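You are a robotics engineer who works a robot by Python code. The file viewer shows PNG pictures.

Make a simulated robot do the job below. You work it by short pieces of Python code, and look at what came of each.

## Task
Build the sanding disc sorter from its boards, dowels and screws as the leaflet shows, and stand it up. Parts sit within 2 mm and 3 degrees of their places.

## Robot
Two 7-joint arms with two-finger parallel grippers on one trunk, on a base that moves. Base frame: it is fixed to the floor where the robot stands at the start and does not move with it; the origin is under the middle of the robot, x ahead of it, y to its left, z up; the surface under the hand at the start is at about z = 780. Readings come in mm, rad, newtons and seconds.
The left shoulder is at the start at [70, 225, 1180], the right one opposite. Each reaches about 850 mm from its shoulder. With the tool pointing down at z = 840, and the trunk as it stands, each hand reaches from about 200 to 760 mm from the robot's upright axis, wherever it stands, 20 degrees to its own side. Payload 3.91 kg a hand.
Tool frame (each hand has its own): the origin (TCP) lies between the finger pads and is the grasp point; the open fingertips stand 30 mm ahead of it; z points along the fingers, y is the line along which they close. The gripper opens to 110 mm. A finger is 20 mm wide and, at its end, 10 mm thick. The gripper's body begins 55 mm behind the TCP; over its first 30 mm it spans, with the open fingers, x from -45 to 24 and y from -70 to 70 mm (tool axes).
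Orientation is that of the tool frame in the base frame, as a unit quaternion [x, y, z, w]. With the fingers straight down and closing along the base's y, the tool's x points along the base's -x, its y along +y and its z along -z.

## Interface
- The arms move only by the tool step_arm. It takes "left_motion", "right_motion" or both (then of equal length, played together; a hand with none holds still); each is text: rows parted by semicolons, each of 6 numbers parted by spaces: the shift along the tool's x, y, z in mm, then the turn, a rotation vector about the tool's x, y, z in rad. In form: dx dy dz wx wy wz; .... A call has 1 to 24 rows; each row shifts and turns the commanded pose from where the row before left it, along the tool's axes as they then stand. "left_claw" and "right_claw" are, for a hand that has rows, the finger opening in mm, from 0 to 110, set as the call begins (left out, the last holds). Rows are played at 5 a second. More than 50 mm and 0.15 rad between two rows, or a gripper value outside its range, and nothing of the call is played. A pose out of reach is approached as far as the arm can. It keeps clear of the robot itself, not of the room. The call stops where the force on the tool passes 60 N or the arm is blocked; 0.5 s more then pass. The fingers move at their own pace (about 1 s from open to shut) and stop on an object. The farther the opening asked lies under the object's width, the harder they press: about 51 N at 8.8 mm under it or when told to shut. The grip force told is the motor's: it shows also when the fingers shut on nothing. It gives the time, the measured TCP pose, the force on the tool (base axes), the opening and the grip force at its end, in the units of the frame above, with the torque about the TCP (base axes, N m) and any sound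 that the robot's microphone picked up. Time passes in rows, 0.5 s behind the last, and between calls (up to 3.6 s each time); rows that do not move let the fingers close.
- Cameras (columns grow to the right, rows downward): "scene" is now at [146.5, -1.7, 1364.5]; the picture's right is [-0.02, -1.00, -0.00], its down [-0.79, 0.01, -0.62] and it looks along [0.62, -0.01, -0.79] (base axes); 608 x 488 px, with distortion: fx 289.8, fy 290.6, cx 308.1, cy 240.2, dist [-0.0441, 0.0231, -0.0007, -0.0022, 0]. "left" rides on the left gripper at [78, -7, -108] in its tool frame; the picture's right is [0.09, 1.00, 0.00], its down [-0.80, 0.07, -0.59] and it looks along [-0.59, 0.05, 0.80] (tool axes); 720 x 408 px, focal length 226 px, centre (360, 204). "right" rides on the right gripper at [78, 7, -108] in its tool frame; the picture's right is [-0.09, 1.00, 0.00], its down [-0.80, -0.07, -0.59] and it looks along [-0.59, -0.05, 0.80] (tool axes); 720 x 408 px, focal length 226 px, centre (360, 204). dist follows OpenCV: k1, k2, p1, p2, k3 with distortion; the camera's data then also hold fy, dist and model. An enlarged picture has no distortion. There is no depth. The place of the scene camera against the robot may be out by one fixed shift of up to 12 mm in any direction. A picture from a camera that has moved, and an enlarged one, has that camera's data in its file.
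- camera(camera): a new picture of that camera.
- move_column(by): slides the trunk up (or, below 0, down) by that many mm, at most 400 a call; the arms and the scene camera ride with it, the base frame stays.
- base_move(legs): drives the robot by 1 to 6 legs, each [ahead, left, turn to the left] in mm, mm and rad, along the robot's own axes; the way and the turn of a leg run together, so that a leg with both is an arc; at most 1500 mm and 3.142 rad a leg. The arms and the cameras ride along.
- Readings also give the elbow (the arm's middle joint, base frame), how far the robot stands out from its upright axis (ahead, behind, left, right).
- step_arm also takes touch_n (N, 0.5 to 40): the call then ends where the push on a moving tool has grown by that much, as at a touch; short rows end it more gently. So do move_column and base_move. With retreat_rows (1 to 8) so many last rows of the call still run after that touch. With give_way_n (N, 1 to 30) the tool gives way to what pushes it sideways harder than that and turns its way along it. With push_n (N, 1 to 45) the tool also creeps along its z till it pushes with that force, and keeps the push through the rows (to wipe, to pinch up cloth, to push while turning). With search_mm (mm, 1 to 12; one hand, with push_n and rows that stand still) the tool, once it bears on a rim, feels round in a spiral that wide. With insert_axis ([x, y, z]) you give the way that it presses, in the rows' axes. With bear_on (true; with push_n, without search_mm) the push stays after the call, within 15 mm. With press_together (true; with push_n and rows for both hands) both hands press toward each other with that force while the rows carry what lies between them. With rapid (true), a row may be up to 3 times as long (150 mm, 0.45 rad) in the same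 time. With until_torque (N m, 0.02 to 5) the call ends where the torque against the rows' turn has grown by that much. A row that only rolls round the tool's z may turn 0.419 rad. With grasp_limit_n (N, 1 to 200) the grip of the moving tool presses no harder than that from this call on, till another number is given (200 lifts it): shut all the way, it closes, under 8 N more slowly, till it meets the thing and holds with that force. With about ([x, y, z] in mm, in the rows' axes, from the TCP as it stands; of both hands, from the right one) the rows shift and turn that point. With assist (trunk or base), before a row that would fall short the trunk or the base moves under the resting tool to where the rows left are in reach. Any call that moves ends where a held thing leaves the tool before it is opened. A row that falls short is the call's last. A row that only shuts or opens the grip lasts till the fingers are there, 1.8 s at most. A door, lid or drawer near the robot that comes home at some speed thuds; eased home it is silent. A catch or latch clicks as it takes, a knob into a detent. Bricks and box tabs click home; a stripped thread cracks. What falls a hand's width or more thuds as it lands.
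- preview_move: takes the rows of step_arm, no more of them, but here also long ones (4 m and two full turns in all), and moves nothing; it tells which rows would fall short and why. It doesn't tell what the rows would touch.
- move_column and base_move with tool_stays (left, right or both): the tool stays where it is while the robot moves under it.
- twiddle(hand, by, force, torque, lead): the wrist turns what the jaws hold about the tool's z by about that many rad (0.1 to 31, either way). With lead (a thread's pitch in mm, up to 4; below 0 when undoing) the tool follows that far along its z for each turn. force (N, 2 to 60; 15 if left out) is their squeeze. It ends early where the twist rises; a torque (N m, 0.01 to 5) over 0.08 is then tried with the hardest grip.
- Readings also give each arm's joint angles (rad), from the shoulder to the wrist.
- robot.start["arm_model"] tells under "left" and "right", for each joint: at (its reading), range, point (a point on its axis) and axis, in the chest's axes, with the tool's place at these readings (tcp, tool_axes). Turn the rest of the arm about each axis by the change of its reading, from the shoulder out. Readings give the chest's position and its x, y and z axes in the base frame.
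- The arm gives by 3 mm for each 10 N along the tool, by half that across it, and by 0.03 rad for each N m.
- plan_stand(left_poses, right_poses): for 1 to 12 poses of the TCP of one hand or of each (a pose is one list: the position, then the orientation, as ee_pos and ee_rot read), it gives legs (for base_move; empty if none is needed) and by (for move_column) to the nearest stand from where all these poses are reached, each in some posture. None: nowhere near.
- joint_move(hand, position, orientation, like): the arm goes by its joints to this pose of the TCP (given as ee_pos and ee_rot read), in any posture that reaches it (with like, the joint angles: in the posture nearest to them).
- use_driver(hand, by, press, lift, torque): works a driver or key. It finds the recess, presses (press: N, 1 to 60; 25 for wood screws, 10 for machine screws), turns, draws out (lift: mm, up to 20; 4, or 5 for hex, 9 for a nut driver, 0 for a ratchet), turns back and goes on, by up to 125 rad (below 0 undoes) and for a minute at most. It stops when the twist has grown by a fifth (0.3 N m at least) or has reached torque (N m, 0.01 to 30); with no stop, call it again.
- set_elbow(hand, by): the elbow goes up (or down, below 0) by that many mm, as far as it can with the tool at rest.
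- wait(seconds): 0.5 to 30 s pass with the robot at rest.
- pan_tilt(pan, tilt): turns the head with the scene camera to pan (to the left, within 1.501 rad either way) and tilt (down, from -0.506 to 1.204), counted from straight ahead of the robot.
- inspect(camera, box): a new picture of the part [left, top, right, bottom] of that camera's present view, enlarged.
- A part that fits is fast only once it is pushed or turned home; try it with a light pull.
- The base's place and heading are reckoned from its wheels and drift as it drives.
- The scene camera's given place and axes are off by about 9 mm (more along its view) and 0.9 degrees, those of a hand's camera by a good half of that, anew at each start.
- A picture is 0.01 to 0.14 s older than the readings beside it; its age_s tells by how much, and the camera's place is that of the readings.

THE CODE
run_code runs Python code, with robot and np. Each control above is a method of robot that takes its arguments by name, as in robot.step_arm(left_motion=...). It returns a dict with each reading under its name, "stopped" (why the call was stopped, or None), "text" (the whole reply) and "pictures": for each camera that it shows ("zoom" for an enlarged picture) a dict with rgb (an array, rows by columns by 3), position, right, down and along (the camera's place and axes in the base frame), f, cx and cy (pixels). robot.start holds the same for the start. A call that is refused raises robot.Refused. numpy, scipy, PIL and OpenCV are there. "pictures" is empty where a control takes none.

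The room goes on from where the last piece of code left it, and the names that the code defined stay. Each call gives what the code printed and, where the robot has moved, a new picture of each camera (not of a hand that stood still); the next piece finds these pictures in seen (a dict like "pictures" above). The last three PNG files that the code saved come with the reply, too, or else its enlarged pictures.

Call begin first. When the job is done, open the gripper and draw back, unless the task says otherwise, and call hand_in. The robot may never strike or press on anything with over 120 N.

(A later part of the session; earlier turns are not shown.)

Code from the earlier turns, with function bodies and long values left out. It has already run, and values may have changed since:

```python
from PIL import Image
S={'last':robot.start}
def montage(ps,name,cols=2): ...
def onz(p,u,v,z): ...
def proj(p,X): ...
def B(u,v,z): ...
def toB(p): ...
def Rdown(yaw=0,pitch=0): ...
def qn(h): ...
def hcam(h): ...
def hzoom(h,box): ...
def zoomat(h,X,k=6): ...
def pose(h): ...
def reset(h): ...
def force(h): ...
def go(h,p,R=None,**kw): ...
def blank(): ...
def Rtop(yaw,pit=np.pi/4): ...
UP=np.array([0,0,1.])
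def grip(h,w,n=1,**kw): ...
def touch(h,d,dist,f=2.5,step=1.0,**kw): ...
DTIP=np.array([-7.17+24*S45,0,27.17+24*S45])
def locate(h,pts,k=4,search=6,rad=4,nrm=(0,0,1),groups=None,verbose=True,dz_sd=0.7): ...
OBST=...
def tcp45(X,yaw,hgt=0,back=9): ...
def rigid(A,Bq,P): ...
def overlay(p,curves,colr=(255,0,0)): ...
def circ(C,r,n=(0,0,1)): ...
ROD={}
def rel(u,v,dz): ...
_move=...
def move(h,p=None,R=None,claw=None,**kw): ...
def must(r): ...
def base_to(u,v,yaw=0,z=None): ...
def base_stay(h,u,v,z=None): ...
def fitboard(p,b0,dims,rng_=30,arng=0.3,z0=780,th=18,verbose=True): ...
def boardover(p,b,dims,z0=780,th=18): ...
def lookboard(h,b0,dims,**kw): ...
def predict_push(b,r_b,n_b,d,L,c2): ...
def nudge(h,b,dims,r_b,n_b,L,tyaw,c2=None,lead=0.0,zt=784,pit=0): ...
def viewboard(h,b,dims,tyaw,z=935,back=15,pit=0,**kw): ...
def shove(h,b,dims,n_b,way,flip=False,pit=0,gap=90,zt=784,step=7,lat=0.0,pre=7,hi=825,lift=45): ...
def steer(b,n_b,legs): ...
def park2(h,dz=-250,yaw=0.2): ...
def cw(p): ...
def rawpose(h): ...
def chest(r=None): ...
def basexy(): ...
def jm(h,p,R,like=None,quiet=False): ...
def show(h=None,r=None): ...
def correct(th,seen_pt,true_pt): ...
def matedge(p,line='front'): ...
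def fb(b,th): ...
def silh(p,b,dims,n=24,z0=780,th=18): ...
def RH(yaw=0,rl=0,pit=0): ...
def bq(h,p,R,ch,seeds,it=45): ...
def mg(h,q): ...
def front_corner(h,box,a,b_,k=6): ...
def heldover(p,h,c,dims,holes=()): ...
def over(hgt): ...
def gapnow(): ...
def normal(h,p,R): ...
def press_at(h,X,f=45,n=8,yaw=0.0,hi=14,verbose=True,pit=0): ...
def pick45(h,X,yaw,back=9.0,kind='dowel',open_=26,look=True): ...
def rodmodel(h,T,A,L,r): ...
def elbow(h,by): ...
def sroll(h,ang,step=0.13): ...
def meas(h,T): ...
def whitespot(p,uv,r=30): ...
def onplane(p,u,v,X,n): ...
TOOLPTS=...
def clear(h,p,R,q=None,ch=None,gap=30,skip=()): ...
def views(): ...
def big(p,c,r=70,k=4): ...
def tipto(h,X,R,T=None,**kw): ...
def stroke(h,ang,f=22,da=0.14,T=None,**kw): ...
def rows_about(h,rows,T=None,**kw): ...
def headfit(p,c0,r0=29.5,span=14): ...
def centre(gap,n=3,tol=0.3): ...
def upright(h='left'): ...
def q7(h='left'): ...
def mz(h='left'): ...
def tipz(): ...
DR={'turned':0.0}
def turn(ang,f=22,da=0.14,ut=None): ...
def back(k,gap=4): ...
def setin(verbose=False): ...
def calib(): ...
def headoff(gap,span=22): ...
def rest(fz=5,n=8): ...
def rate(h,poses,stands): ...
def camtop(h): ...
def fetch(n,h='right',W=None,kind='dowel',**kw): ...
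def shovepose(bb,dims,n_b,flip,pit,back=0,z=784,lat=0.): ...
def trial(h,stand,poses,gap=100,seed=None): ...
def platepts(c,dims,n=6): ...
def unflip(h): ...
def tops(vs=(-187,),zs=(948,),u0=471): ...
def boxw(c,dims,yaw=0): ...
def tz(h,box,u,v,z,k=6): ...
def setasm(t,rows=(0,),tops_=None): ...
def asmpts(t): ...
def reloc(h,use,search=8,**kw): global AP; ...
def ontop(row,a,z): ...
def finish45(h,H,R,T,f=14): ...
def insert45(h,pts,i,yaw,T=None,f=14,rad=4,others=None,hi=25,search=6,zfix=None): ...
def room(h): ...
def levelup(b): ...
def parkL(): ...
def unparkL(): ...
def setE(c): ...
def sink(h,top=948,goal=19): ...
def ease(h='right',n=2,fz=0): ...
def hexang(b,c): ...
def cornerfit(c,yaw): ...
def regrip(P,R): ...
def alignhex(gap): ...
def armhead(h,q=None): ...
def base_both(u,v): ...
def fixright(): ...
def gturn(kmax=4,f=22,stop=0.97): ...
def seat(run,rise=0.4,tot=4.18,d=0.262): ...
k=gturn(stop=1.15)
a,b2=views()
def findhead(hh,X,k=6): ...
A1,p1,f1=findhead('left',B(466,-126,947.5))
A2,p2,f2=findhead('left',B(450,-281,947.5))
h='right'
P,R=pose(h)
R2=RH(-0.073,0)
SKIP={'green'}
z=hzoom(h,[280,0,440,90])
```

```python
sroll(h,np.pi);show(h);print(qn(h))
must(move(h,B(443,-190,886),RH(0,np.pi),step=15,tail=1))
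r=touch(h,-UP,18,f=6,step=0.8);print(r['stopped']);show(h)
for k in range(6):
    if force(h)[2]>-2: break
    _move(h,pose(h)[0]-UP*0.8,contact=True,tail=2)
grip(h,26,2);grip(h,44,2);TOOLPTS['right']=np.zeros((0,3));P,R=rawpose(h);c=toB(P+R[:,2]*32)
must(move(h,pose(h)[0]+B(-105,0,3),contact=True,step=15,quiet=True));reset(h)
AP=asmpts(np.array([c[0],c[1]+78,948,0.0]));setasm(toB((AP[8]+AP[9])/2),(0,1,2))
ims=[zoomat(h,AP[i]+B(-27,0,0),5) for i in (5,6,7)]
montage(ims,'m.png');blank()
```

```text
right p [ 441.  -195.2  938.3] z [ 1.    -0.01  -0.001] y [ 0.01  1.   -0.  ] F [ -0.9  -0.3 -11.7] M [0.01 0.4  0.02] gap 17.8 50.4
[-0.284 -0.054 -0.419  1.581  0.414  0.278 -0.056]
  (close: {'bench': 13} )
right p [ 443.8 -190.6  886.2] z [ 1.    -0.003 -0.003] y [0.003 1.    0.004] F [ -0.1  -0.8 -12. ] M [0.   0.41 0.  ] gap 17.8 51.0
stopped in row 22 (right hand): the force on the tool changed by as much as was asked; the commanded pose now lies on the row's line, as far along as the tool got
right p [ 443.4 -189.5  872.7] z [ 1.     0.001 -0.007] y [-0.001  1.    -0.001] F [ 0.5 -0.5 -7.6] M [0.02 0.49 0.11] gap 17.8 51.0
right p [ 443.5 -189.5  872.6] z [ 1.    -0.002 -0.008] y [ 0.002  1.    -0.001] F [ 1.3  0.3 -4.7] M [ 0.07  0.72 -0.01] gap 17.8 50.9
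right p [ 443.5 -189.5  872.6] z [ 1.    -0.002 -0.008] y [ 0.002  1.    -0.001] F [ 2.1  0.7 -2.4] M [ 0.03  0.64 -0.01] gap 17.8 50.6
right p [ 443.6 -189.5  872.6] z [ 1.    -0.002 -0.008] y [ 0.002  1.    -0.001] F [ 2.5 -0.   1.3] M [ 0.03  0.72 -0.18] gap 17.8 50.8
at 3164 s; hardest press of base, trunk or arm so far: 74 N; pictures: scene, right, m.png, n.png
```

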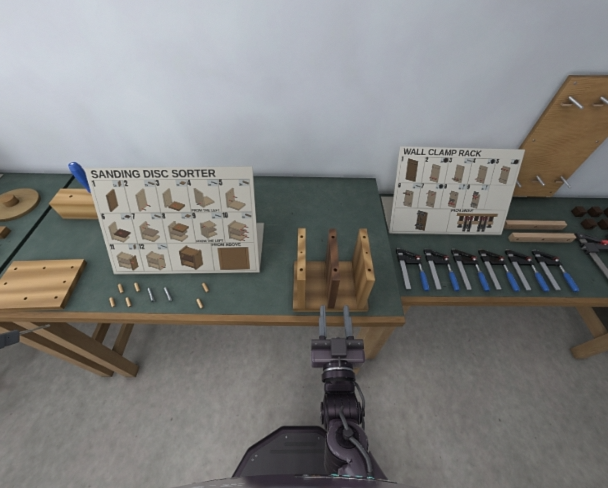

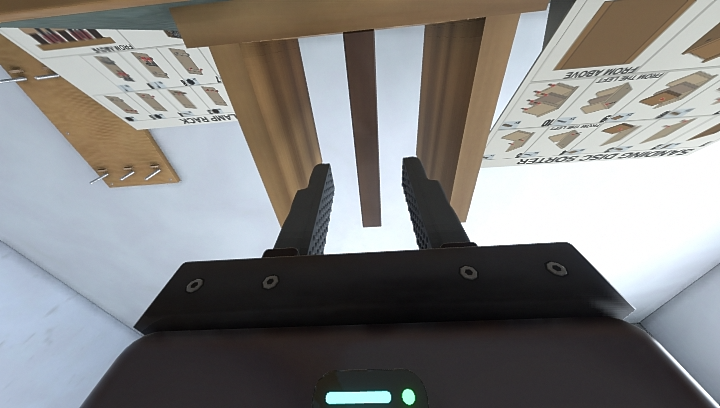

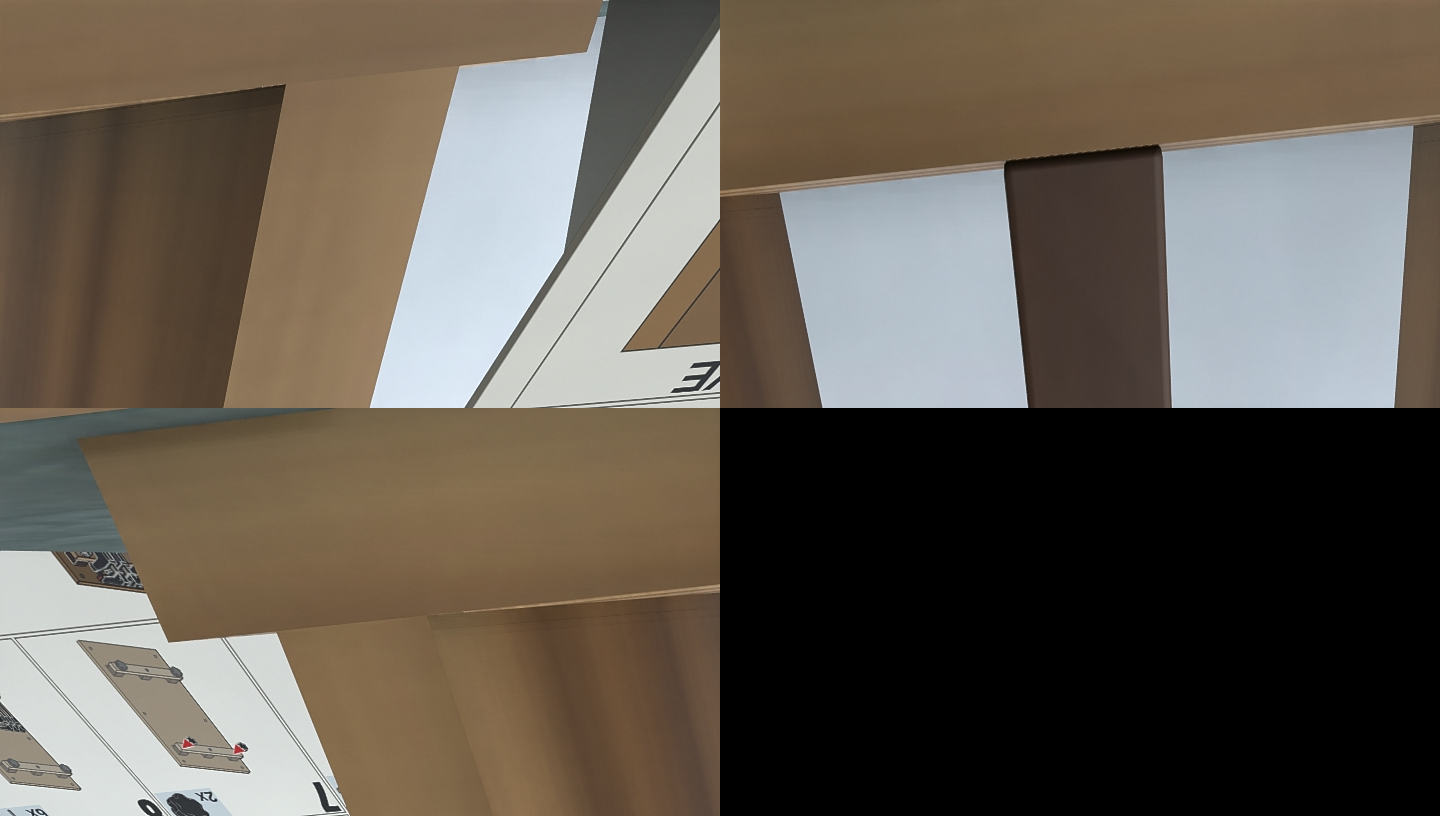

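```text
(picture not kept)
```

```python
Ri=Rdown(0.3,np.pi/4)
poses={'p12':(tcp45(B(462,159,784),0.6,0),Rtop(0.6)),'p11':(tcp45(B(458,393,784),0.6,0),Rtop(0.6)),'p9':(tcp45(B(415,404,784),0.6,0),Rtop(0.6)),
 'i8':(AP[8]-Ri@DTIP,Ri),'i9':(AP[9]-Ri@DTIP,Ri),'i12':(AP[12]-Ri@DTIP,Ri),'i13':(AP[13]-Ri@DTIP,Ri),'pr':(AP[12]+UP*45,Rdown(0.3,0))}
rate(h,poses,[(-60,50,1335),(-60,200,1335),(-60,260,1335),(-100,200,1320)])
```

```text
(-60, 50, 1335) p12 0.62(q7 -2.0) p11 none p9 none i8 0.65(q7 0.6) i9 0.34(q7 0.6) i12 0.74(q7 1.3) i13 none pr 0.18(q7 1.7)
(-60, 200, 1335) p12 0.89(q7 -2.1) p11 0.35(q7 -1.9) p9 0.37(q7 -1.9) i8 0.74(q7 1.1) i9 none i12 1.03(q7 1.3) i13 none pr 0.15(q7 1.3)
(-60, 260, 1335) p12 0.88(q7 -2.1) p11 0.55(q7 -1.9) p9 0.57(q7 -1.9) i8 0.81(q7 1.2) i9 none i12 0.99(q7 1.2) i13 none pr 0.19(q7 1.2)
(-100, 200, 1320) p12 0.99(q7 -2.0) p11 0.31(q7 -1.9) p9 0.34(q7 -1.9) i8 0.85(q7 1.3) i9 0.51(q7 1.4) i12 0.87(q7 1.2) i13 none pr 0.03(q7 1.4)
at 3164 s; hardest press of base, trunk or arm so far: 74 N; pictures: none, as the robot has not moved
```

```python
rate(h,poses,[(-120,40,1335),(-120,220,1350),(-60,240,1400),(-100,240,1380),(-140,240,1340)])
```

```text
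(-120, 40, 1335) p12 0.49(q7 -1.9) p11 none p9 none i8 0.87(q7 1.6) i9 0.53(q7 0.6) i12 0.94(q7 1.5) i13 0.62(q7 1.1) pr 0.25(q7 -0.9)
(-120, 220, 1350) p12 0.94(q7 -2.0) p11 0.26(q7 -1.9) p9 0.32(q7 -1.9) i8 1.00(q7 1.4) i9 0.68(q7 1.1) i12 0.79(q7 1.0) i13 0.99(q7 1.3) pr none
(-60, 240, 1400) p12 0.91(q7 -2.1) p11 0.33(q7 -2.0) p9 0.37(q7 -2.0) i8 0.92(q7 1.4) i9 0.63(q7 1.3) i12 1.17(q7 1.2) i13 none pr 0.21(q7 1.4)
(-100, 240, 1380) p12 0.95(q7 -2.0) p11 0.30(q7 -1.9) p9 0.36(q7 -2.0) i8 1.02(q7 1.4) i9 0.69(q7 1.3) i12 1.02(q7 1.2) i13 1.06(q7 1.3) pr none
(-140, 240, 1340) p12 0.96(q7 -2.0) p11 0.31(q7 -1.9) p9 0.38(q7 -1.9) i8 0.87(q7 1.2) i9 0.74(q7 1.3) i12 0.85(q7 1.1) i13 1.10(q7 1.3) pr none
at 3164 s; hardest press of base, trunk or arm so far: 74 N; pictures: none, as the robot has not moved
```

```python
must(move(h,B(350,-130,1010),Rdown(0.4,1.1),quiet=True));print(qn(h))
must(move(h,B(400,-80,1040),Rdown(0.5,0.7),quiet=True));print(qn(h))
base_to(-115,220,z=1350)
must(go(h,B(440,-190,1060),Rdown(0.1,0.3),claw=80));print(qn(h))
reloc(h,list(range(8,14)),search=10);setasm(toB((AP[8]+AP[9])/2),(0,1,2))
WF=B(385,150,1015);IM={}
def topdowel(n,i,others):
    global AP
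    ims=fetch(n,W=WF)
    must(move(h,B(400,toB(AP[i])[1]*0.5,1050),Rdown(0.2,np.pi/4),quiet=True))
    AP,im2=insert45(h,AP,i,0.1,others=others,search=7);IM[i]=im2
    must(move(h,pose(h)[0]+UP*25,quiet=True))
topdowel('d12',8,[8,10,12])
topdowel('d10',10,[10,12])
montage(IM[8][1:]+IM[10][1:],'m.png');blank()
```

```text
[-0.476  0.119 -0.541  2.192  0.22  -0.592 -0.19 ]
[ 0.035 -0.033 -0.695  2.018  0.557 -1.337 -0.396]
base [-114.393  222.451    0.002]
right p [ 440.3 -190.6 1059.7] z [ 0.295  0.033 -0.955] y [-0.104  0.995  0.002] F [-0.9  0.2 -0.1] M [-0.03 -0.03 -0.04] gap 79.8 0.1
[ 0.438  0.105  0.393  1.637  0.307 -1.824 -0.798]
  holes [2, 1, 3, 5] shift [-1.36 -0.53 -0.12] yaw 0.0007 rms 0.87 r [4.12, 3.91, 4.18, 3.93]
  work at [ 473.8 -190.5  797.9] yaw 0.0007
Traceback (most recent call last):
  File "code229", line 9, in topdowel
    ims=fetch(n,W=WF)
  File "code148", line 5, in fetch
    must(move(h,W,Rdown(0.55,np.pi/4),claw=44,quiet=True));must(roll(h,-np.pi if h=='right' else np.pi,quiet=True))
         ~~~~^^^^^^^^^^^^^^^^^^^^^^^^^^^^^^^^^^^^^^^^^^^^
  File "code42", line 19, in move
    if np.linalg.norm(p-p0)>8 or np.linalg.norm(R-R0)>0.05: guard(h,p,R,claw)
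                                                            ~~~~~^^^^^^^^^^^^
  File "code49", line 12, in guard
    if 'every row is in reach' not in t: raise Exception('to %s: %s'%(toB(p).round(),t))
                                         ^^^^^^^^^^^^^^^^^^^^^^^^^^^^^^^^^^^^^^^^^^^^^^^
Exception: to [ 385.  150. 1015.]: right hand would fall short: row 5, 6, 7, 8 (row 5: the arm would meet the robot's body; short by 22.0 mm and 0.035 rad; another posture of the arm reaches the last pose; with assist the robot looks for a place from which the rows are in reach)
at 3174 s; hardest press of base, trunk or arm so far: 74 N; pictures: scene, right, left, 3515_zoom.png, 3516_zoom.png, 3517_zoom.png
```

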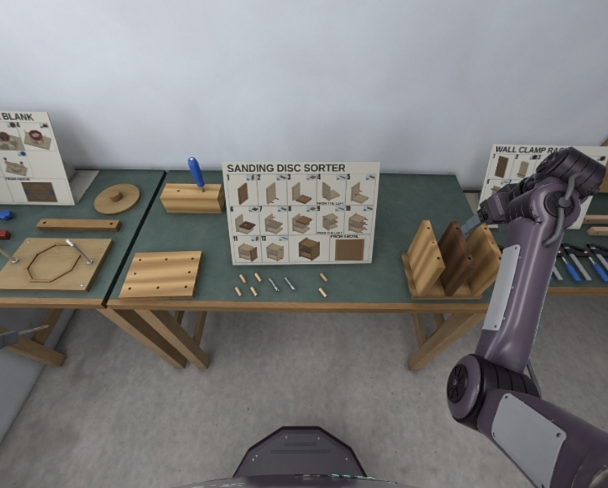

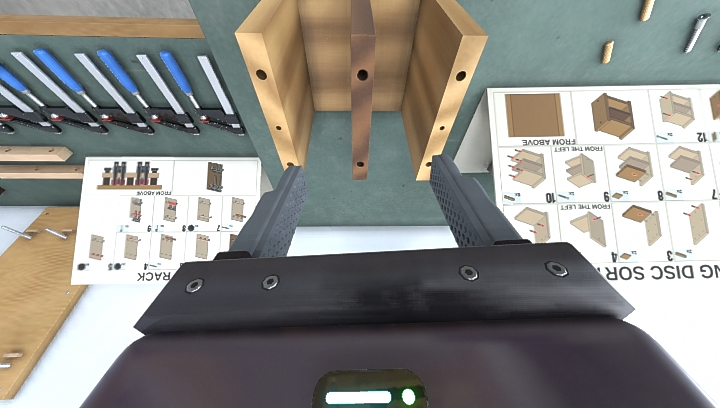

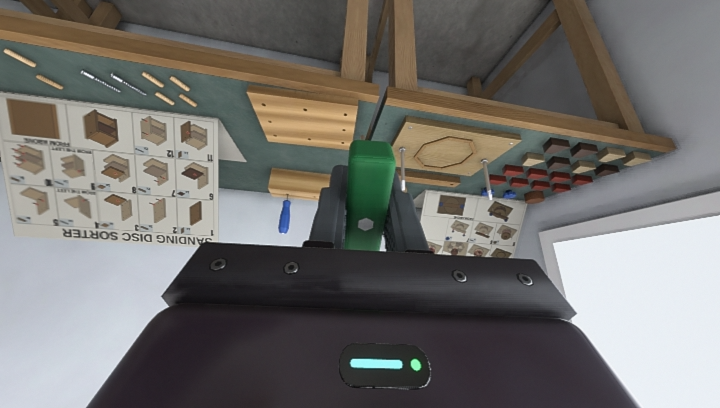

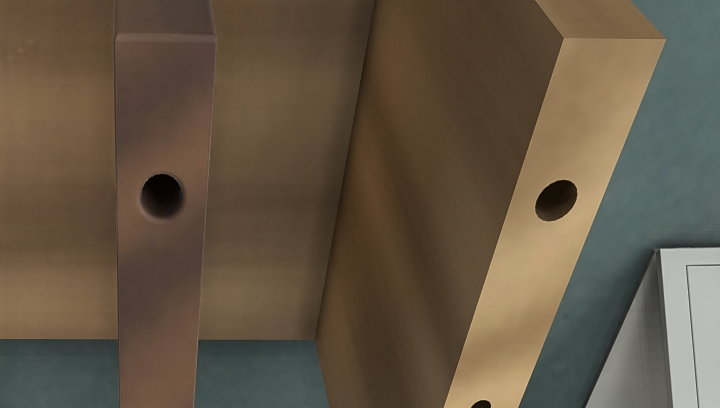

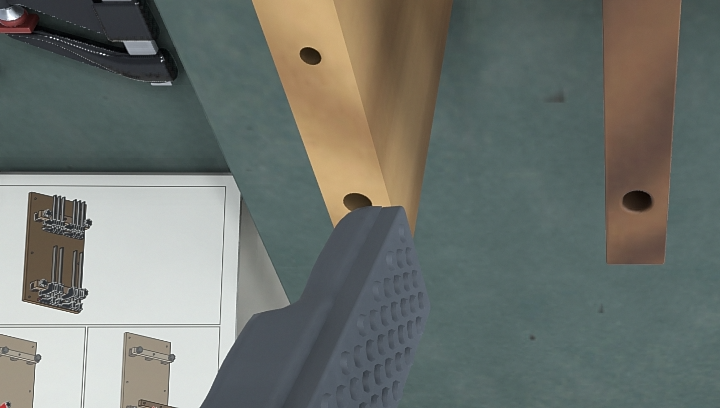

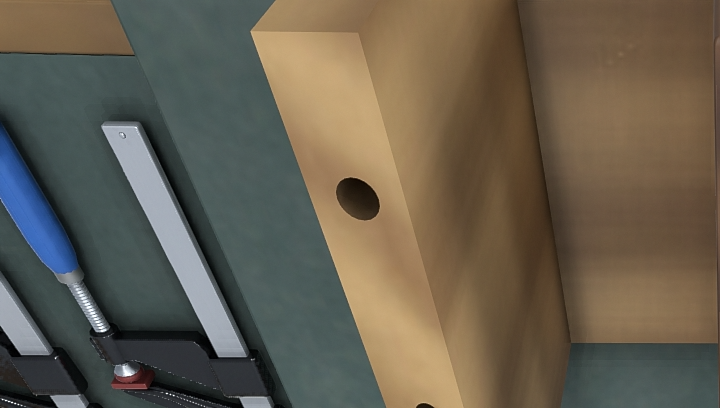

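```python
def elbowout(back=200):
    b0=basexy();must(move('right',rel(480,-330,-270),Rdown(0.2,0.5),quiet=True))
    base_to(b0[0]-back,b0[1])
    jm('right',rel(500,-230,-300),Rdown(0.4,0.7),like=[0.8,0.9,-1.1,2.0,-0.7,-0.5,1.5],quiet=True);print(qn('right'))
    base_to(b0[0],b0[1])
elbowout()
topdowel('d12',8,[8,10,12])
topdowel('d10',10,[10,12])
montage(IM[8][1:]+IM[10][1:],'m.png');blank()
```

```text
base [-314.959  224.399    0.006]
[ 0.55   1.257 -0.796  2.121 -0.77  -0.482  1.599]
base [-111.666  221.2      0.002]
  look at [468.1 155.9 784. ] yaw 0.602 L 31.5 W 8.4 ends 8.3/8.4
  touch 0.1 True gap 6.2
  q [ 0.56   0.843 -0.97   2.042 -0.602 -0.75   1.34 ]
  holes [2] shift [-0.8  -0.67  0.  ] yaw 0.0000 rms 0.00 r [3.9]
  (close: {'brd1': 14, 'brd2': 52} )
  lateral 0.90 along -1.95
  (close: {'brd1': 5, 'brd2': 50} )
  off 0.0 depth 2.8 [ 1. -1.  2.]
  pushed to 7.2 [-0.5 -0.3 13. ]
  look at [418.4 160.4 784. ] yaw 0.605 L 31.4 W 8.4 ends 8.3/8.4
  touch 0.5 True gap 6.0
  q [ 0.524  0.826 -0.937  2.04  -0.597 -0.766  1.304]
  holes [1] shift [ 0.51 -0.62 -0.  ] yaw 0.0000 rms 0.00 r [3.89]
  (close: {'brd1': 56, 'brd2': 14, 'brd3': 51} )
  (close: {'brd1': 54, 'brd2': 5, 'brd3': 50} )
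  off 0.0 depth 1.7 [-1.1  0.1  2.6]
  pushed to 7.3 [-3.4 -0.5 13.3]
at 3243 s; hardest press of base, trunk or arm so far: 74 N; pictures: scene, right, m.png, n.png
```

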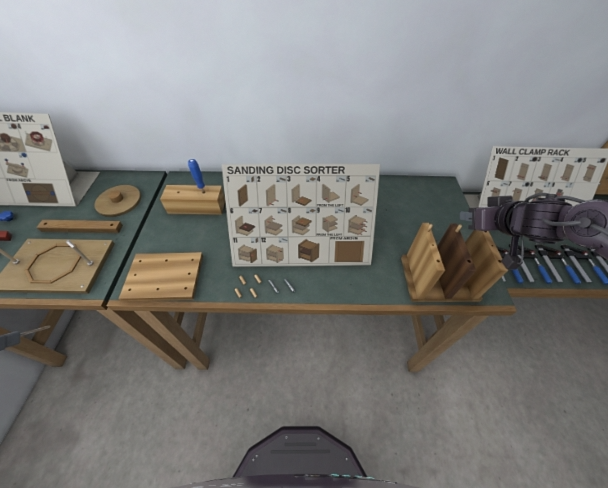

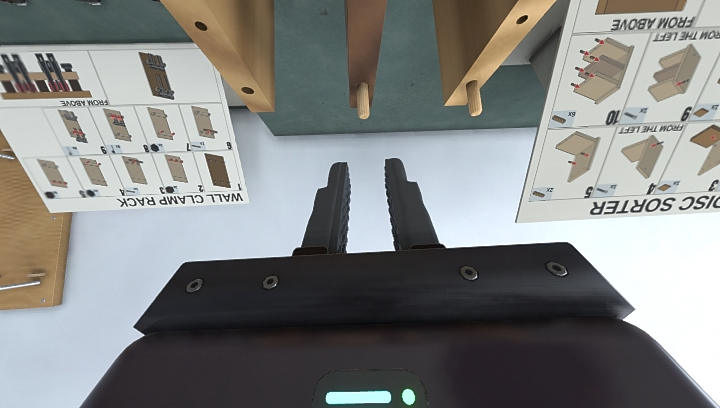

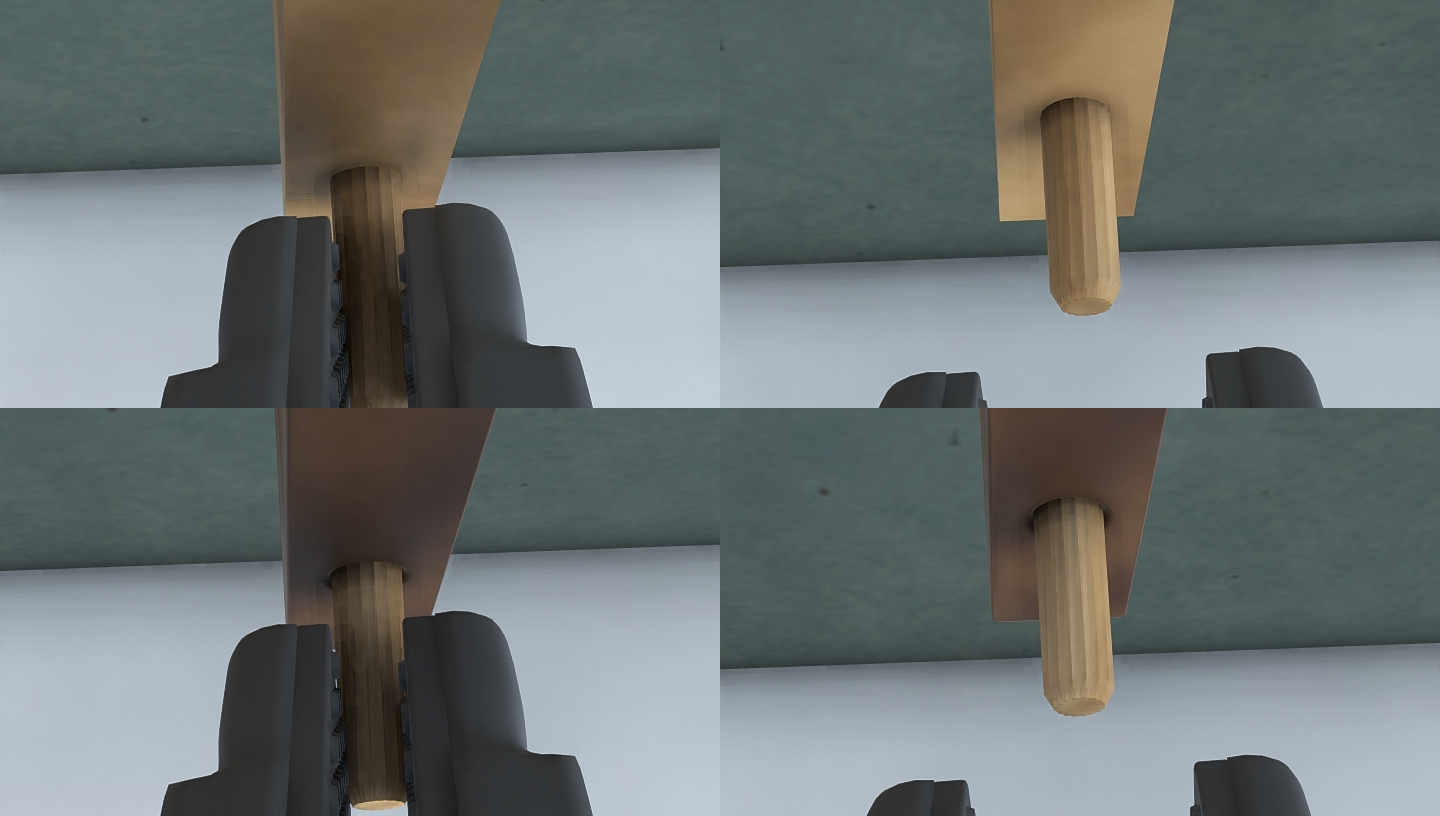

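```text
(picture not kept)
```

```python
for n in ('d7','d8','d9','d11'): ROD[n]['X']=ROD[n]['X']+B(6,-4,0)
WF=B(385,250,1015)
def topdowel(n,i,others):
    global AP,SKIP
    ims=fetch(n,W=WF)
    must(move(h,B(400,toB(AP[i])[1]*0.5,1055),Rdown(0.2,np.pi/4),quiet=True))
    SKIP={'green','brd1','brd2','brd3'}
    try: AP,im2=insert45(h,AP,i,0.1,others=others,search=7);IM[i]=im2
    finally: SKIP={'green'}
    must(move(h,pose(h)[0]+UP*28,quiet=True))
topdowel('d8',12,[12])
topdowel('d7',9,[9,11])
montage(IM[12][1:]+IM[9][1:],'m.png');blank()
```

```text
look at [468.2 348.3 784. ] yaw 0.603 L 31.4 W 8.4 ends 8.2/8.4
  touch 0.1 True gap 6.3
  q [ 0.541  0.504 -0.991  1.902 -0.543 -0.969  1.196]
  holes [0] shift [-2.34 -0.34  0.  ] yaw 0.0000 rms 0.00 r [3.89]
  lateral -0.43 along -0.46
  off 0.0 depth 3.8 [-0.5 -0.9  2.9]
  pushed to 8.9 [-2.3 -0.5 12.1]
  look at [422.4 355.6 784. ] yaw 0.600 L 31.3 W 8.4 ends 8.2/8.4
  touch -0.4 True gap 6.0
  q [ 0.522  0.503 -0.99   1.913 -0.506 -0.984  1.161]
  holes [0] shift [ 0.91  0.08 -0.  ] yaw 0.0000 rms 0.00 r [3.91]
  off 0.0 depth 5.3 [-1.4 -1.   2.8]
  pushed to 9.9 [-3.5 -0.2 12.5]
at 3307 s; hardest press of base, trunk or arm so far: 74 N; pictures: scene, right, m.png, n.png
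```

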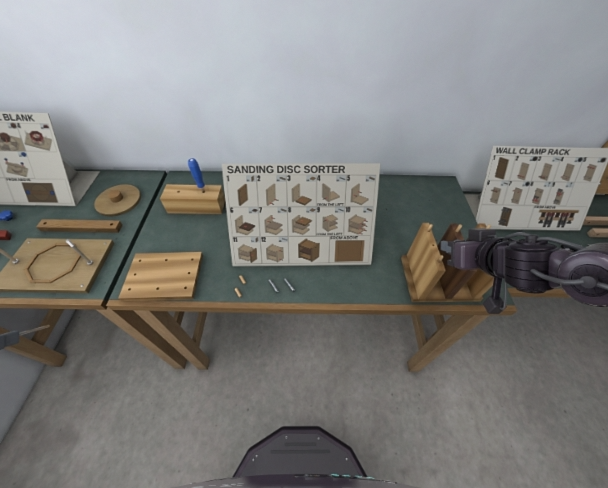

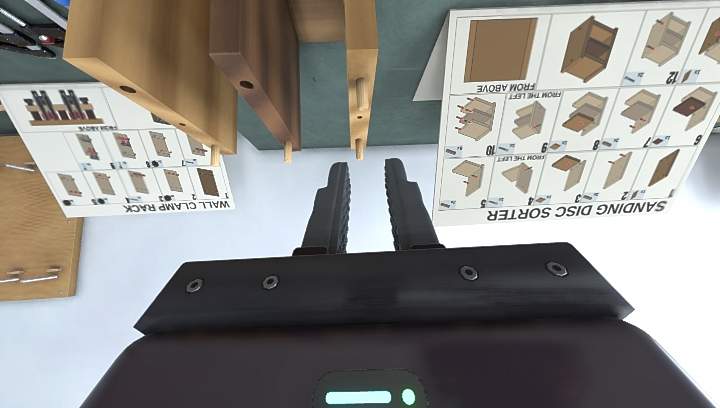

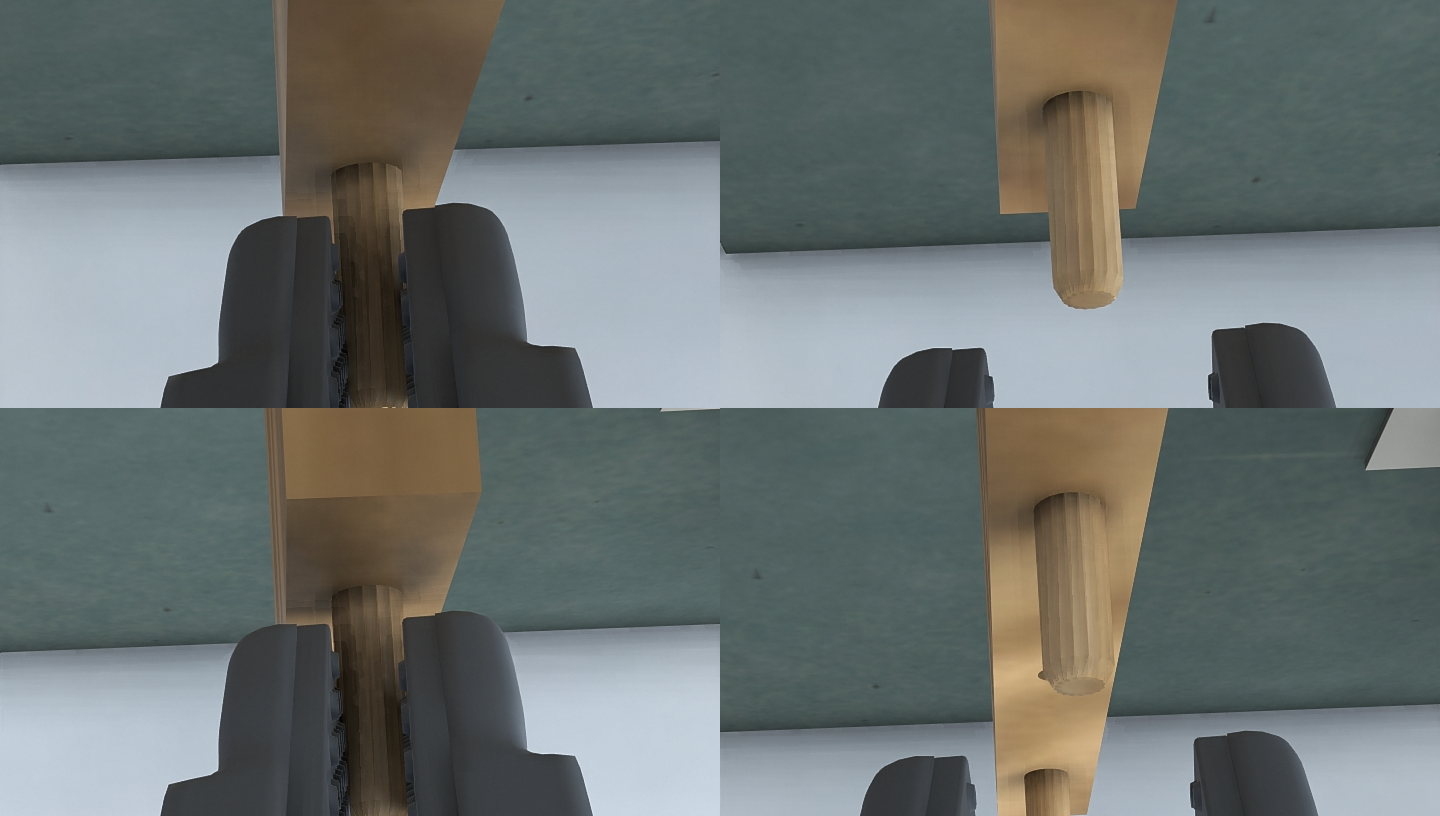

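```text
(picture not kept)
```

```python
topdowel('d11',11,[11,13])
topdowel('d9',13,[13])
montage(IM[11][1:]+IM[13][1:],'m.png');blank()
```

```text
look at [462.6 391.3 784. ] yaw 0.603 L 31.1 W 8.3 ends 8.2/8.3
  touch 0.3 True gap 5.9
  q [ 0.478  0.483 -0.942  1.916 -0.501 -0.993  1.107]
  holes [1] shift [ 0.58 -0.67 -0.  ] yaw 0.0000 rms 0.00 r [3.97]
  off 0.0 depth 1.3 [-1.7  0.3  8.6]
  off -1.6 depth 5.5 [-2.   1.8  3.9]
  pushed to 11.3 [-1.5  0.3 11. ]
  look at [421.2 399.1 784. ] yaw 0.602 L 31.5 W 8.4 ends 8.2/8.4
  touch 0.7 True gap 5.7
  q [ 0.436  0.45  -0.888  1.906 -0.51  -1.007  1.051]
  holes [0] shift [-3.06  0.25  0.  ] yaw 0.0000 rms 0.00 r [3.92]
  lateral -0.14 along -1.25
  off 0.0 depth 4.2 [-0.  -1.   1.7]
  pushed to 11.3 [-6.2 -0.1 17.4]
at 3375 s; hardest press of base, trunk or arm so far: 74 N; pictures: scene, right, m.png, n.png
```

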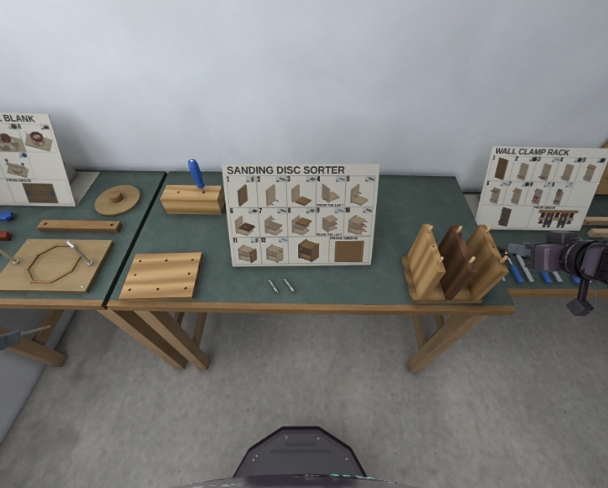

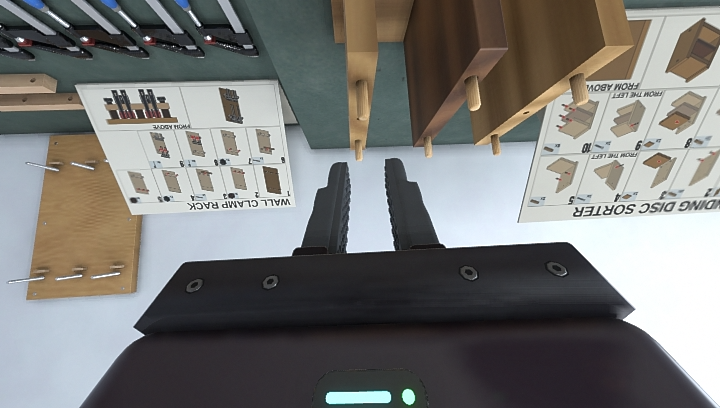

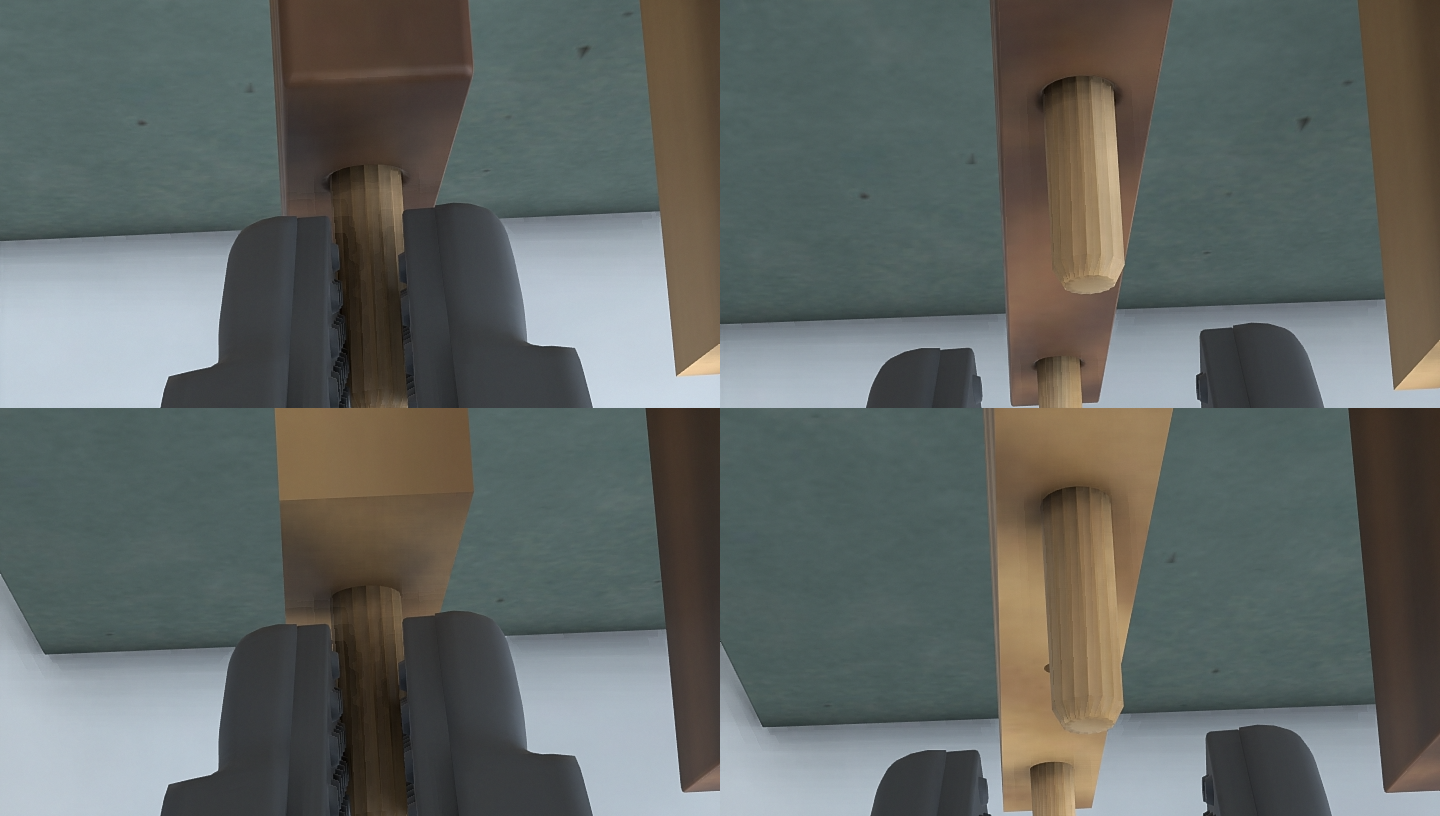

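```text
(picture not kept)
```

```python
must(move(h,B(420,-200,1075),Rdown(0.3,0.5),quiet=True))
base_stay(h,-20,-70,1345)
must(go(h,B(440,-190,1070),Rdown(0.3,0.1),claw=80));print(qn(h))
PIL=np.array([(AP[8]+AP[9])/2,(AP[12]+AP[13])/2])
def relocP(h,search=8):
    global AP
    PIL=np.array([(AP[8]+AP[9])/2,(AP[12]+AP[13])/2]);Q,obs,ims=locate(h,PIL,rad=2.5,search=search,dz_sd=0.3)
    if Q is not None: AP=rigid(PIL,Q,AP)
    c=toB((AP[1]+AP[6])/2);d=toB(AP[1]-AP[6]);print('  work at',c.round(1),'yaw %.4f'%np.arctan2(d[1],d[0]));return obs
relocP(h)
z=press_at(h,AP[9]+UP*23,f=34,yaw=0.3,hi=8)
z=press_at(h,AP[9]+UP*(z-948),f=45,yaw=0.3,hi=8)
z=press_at(h,AP[9]+UP*(z-948),f=55,yaw=0.3,hi=8);blank()
```

```text
base [-23.75  -73.871  -0.005] hand [ 416. -202. 1076.]
Traceback (most recent call last):
  File "code233", line 3, in <module>
    must(go(h,B(440,-190,1070),Rdown(0.3,0.1),claw=80));print(qn(h))
         ~~^^^^^^^^^^^^^^^^^^^^^^^^^^^^^^^^^^^^^^^^^^^
  File "code21", line 41, in go
    r=move(h,p,R,quiet=True,**kw)
  File "code42", line 19, in move
    if np.linalg.norm(p-p0)>8 or np.linalg.norm(R-R0)>0.05: guard(h,p,R,claw)
                                                            ~~~~~^^^^^^^^^^^^
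  File "code49", line 12, in guard
    if 'every row is in reach' not in t: raise Exception('to %s: %s'%(toB(p).round(),t))
                                         ^^^^^^^^^^^^^^^^^^^^^^^^^^^^^^^^^^^^^^^^^^^^^^^
Exception: to [ 440. -190. 1070.]: right hand would fall short: row 4 (row 4: joint 1, 2 at its end (1 is at the shoulder); short by 6.0 mm and 0.07 rad; another posture of the arm reaches the last pose; with assist the robot looks for a place from which the rows are in reach)
at 3383 s; hardest press of base, trunk or arm so far: 74 N; pictures: scene, right, left
```

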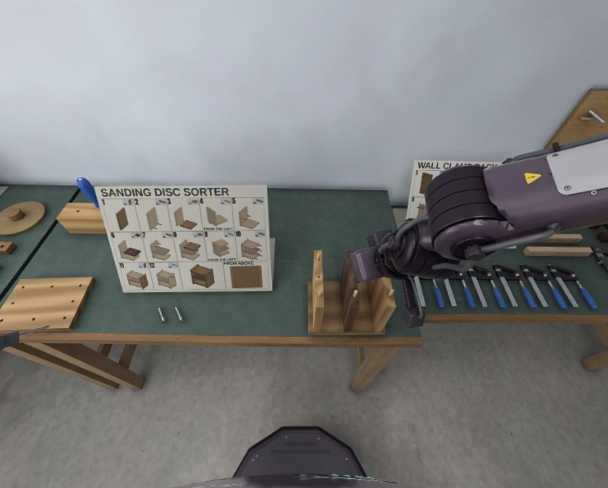

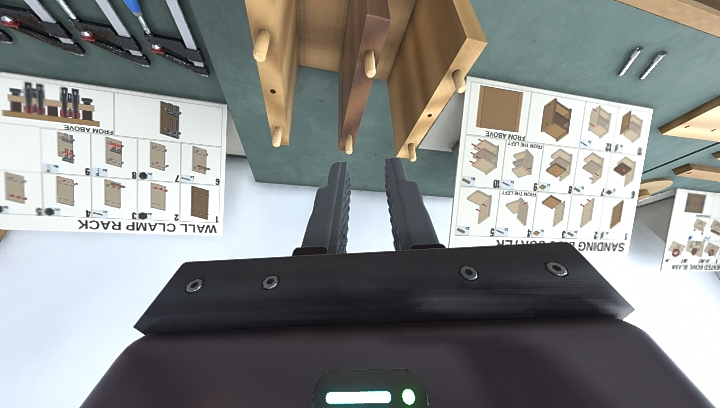

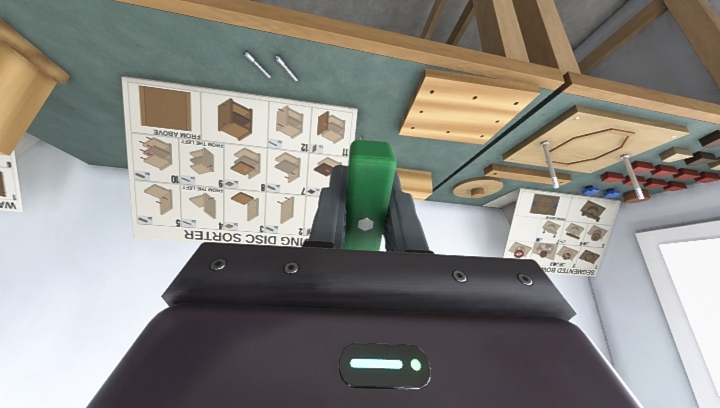

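```python
print(qn(h),toB(S['last']['right_elbow'])-toB(chest()[0]))
must(move(h,rel(440,-220,-280),Rdown(0.6,0.6),quiet=True));print(qn(h))
must(move(h,rel(360,-280,-270),Rdown(0.6,0.6),quiet=True));print(qn(h),toB(S['last']['right_elbow'])-toB(chest()[0]))
```

```text
[-0.956  2.501  0.731  2.286 -0.738 -0.361  2.716] [ 259.27  -403.036  128.9  ]
[-0.714  1.92   0.34   2.29  -0.503 -0.202  1.772]
[-0.705  1.028  0.703  2.431 -1.222 -0.229  1.342] [ -39.539 -487.62  -119.1  ]
at 3386 s; hardest press of base, trunk or arm so far: 74 N; pictures: scene, right
```

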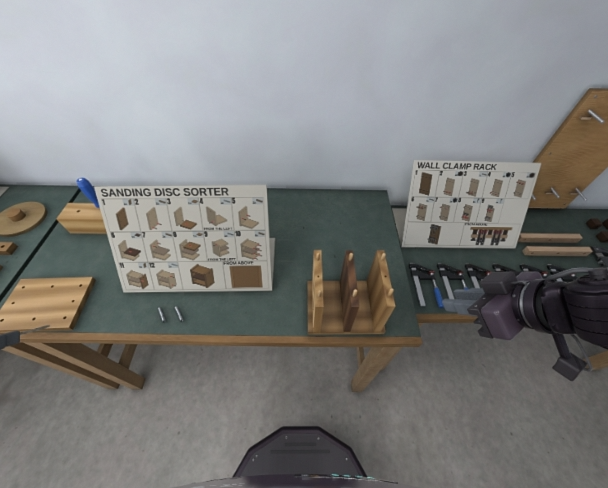

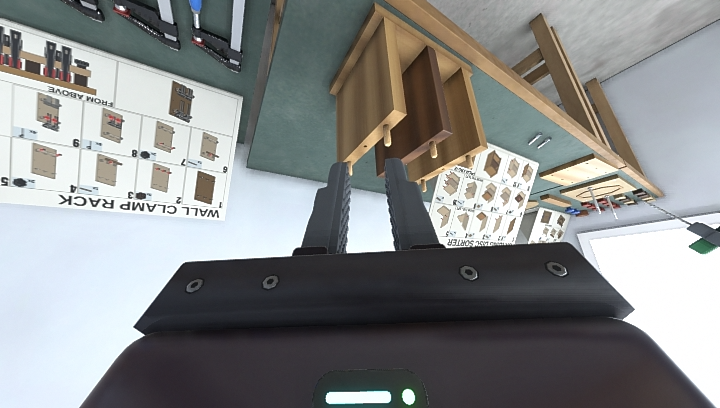

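```python
must(move(h,rel(520,-130,-290),Rdown(0.9,0.6),quiet=True));print(qn(h))
must(go(h,B(470,-190,1060),Rdown(0.4,0.1),claw=80));print(qn(h))
def relocP(h,search=8):
    global AP
    PIL=np.array([(AP[8]+AP[9])/2,(AP[12]+AP[13])/2]);Q,obs,ims=locate(h,PIL,rad=2.5,search=search,dz_sd=0.3)
    if Q is not None: AP=rigid(PIL,Q,AP)
    c=toB((AP[1]+AP[6])/2);d=toB(AP[1]-AP[6]);print('  work at',c.round(1),'yaw %.4f'%np.arctan2(d[1],d[0]));return obs
relocP(h)
z=press_at(h,AP[9]+UP*23,f=34,yaw=0.3,hi=8)
z=press_at(h,AP[9]+UP*(z-948),f=45,yaw=0.3,hi=8)
z=press_at(h,AP[9]+UP*(z-948),f=55,yaw=0.3,hi=8);print(qn(h));blank()
```

```text
[-1.037  2.396  0.604  1.955 -0.311  0.035  1.799]
Traceback (most recent call last):
  File "code235", line 2, in <module>
    must(go(h,B(470,-190,1060),Rdown(0.4,0.1),claw=80));print(qn(h))
         ~~^^^^^^^^^^^^^^^^^^^^^^^^^^^^^^^^^^^^^^^^^^^
  File "code21", line 41, in go
    r=move(h,p,R,quiet=True,**kw)
  File "code42", line 19, in move
    if np.linalg.norm(p-p0)>8 or np.linalg.norm(R-R0)>0.05: guard(h,p,R,claw)
                                                            ~~~~~^^^^^^^^^^^^
  File "code49", line 12, in guard
    if 'every row is in reach' not in t: raise Exception('to %s: %s'%(toB(p).round(),t))
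                                         ^^^^^^^^^^^^^^^^^^^^^^^^^^^^^^^^^^^^^^^^^^^^^^^
Exception: to [ 470. -190. 1060.]: right hand would fall short: row 5, 6 (row 5: joint 1, 2 at its end (1 is at the shoulder); short by 3.0 mm and 0.087 rad; another posture of the arm reaches the last pose; with assist the robot looks for a place from which the rows are in reach)
at 3388 s; hardest press of base, trunk or arm so far: 74 N; pictures: scene, right
```

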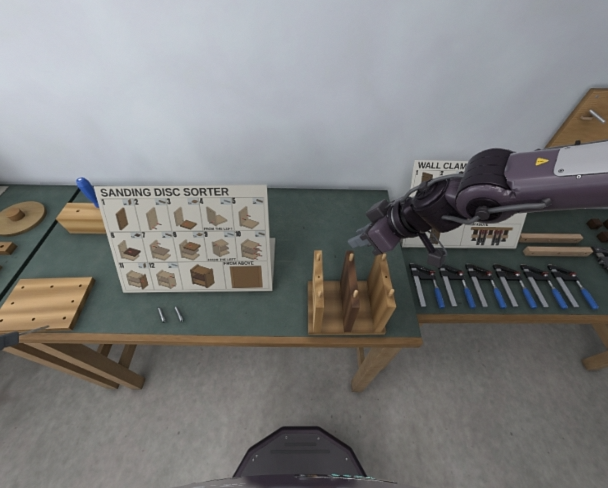

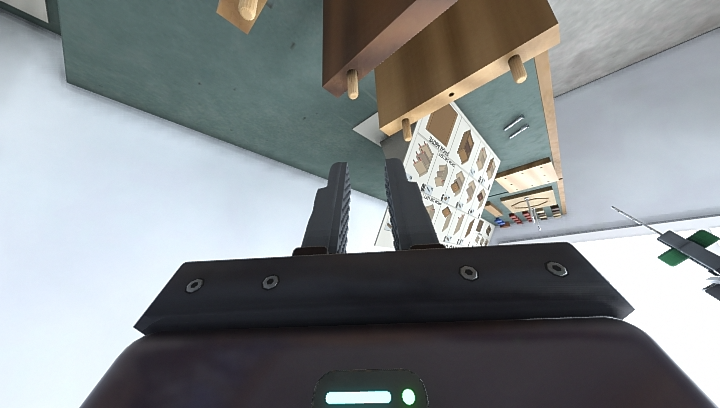

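```python
def crossback(h):
    sg=1 if h=='left' else -1
    must(move(h,rel(440,sg*220,-280),Rdown(-sg*0.6,0.6),quiet=True))
    must(move(h,rel(360,sg*280,-270),Rdown(-sg*0.6,0.6),quiet=True));print(qn(h))
    elbow(h,-100)
    must(move(h,rel(440,sg*210,-290),Rdown(-sg*0.6,0.6),quiet=True));print(qn(h))
    if qn(h)[0]<0.1: elbow(h,-40)
    must(move(h,rel(520,sg*130,-290),Rdown(-sg*0.7,0.6),quiet=True));print(qn(h))
crossback(h)
must(go(h,B(470,-190,1060),Rdown(0.4,0.1),claw=80));print(qn(h))
def relocP(h,search=8):
    global AP
    PIL=np.array([(AP[8]+AP[9])/2,(AP[12]+AP[13])/2]);Q,obs,ims=locate(h,PIL,rad=2.5,search=search,dz_sd=0.3)
    if Q is not None: AP=rigid(PIL,Q,AP)
    c=toB((AP[1]+AP[6])/2);d=toB(AP[1]-AP[6]);print('  work at',c.round(1),'yaw %.4f'%np.arctan2(d[1],d[0]));return obs
relocP(h);blank()
```

```text
[-0.681  1.019  0.679  2.436 -1.23  -0.243  1.347]
  !! right hand out of reach, approached as far as the arm can: row 1
right [-0.457  0.831  0.6    2.417 -1.459 -0.309  1.307]
[ 0.14   1.026 -0.188  2.227 -1.236 -0.475  1.487]
[ 0.651  0.768 -0.641  1.906 -1.265 -0.55   1.443]
right p [ 469.6 -191.  1060.5] z [ 0.09   0.039 -0.995] y [-0.39   0.921  0.001] F [-0.   0.2  0.6] M [-0.01 -0.02  0.02] gap 79.9 0.0
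[ 1.524  0.599 -1.602  1.705 -1.438 -0.11   2.267]
  holes [0, 1] shift [-4.33 -1.5  -0.41] yaw -0.0003 rms 0.81 r [2.39, 2.43]
  work at [ 465.3 -194.   797.5] yaw 0.0005
at 3398 s; hardest press of base, trunk or arm so far: 74 N; pictures: scene, right, n.png
```

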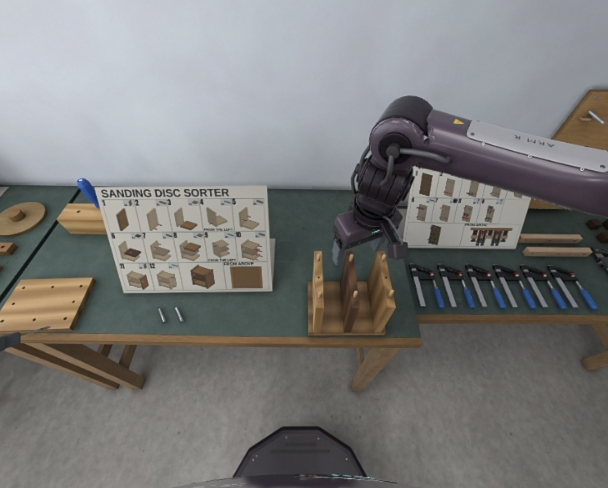

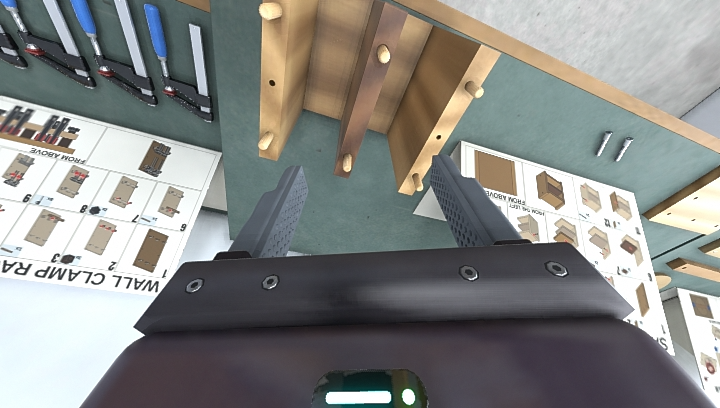

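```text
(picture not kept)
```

```python
print(matedge(hcam(h)));setasm(toB((AP[8]+AP[9])/2),(0,1,2))
z=press_at(h,AP[9]+UP*23,f=34,yaw=0.3,hi=8)
z=press_at(h,AP[9]+UP*(z-947),f=45,yaw=0.3,hi=8)
z=press_at(h,AP[9]+UP*(z-947),f=55,yaw=0.3,hi=8);print(qn(h));blank()
```

```text
{'u': np.float64(387.6), 'v': np.float64(65.0), 'slope': np.float64(0.0109), 'n': 16, 'span': np.float64(150.0)}
  pressed at [ 417. -116.] top 968.5 -> 960.6 [-1.4 -0.9 31.5]
  !! stopped in row 8 (right hand): the force on the tool passed its limit at 89 N (the readings are from after the stop); the commanded pose is now the measured one
  pressed at [ 417. -116.] top 960.5 -> 956.4 [0.8 0.9 1.9]
  !! stopped in row 2 (right hand): the force on the tool passed its limit at 78 N (the readings are from after the stop); the commanded pose is now the measured one
  pressed at [ 417. -116.] top 953.2 -> 947.1 [ 0.  -2.3  3.6]
[ 1.642  0.342 -1.881  1.712 -1.265  0.019  2.637]
at 3422 s; hardest force stop 89 N; hardest press of base, trunk or arm so far: 74 N; pictures: scene, right, n.png
```

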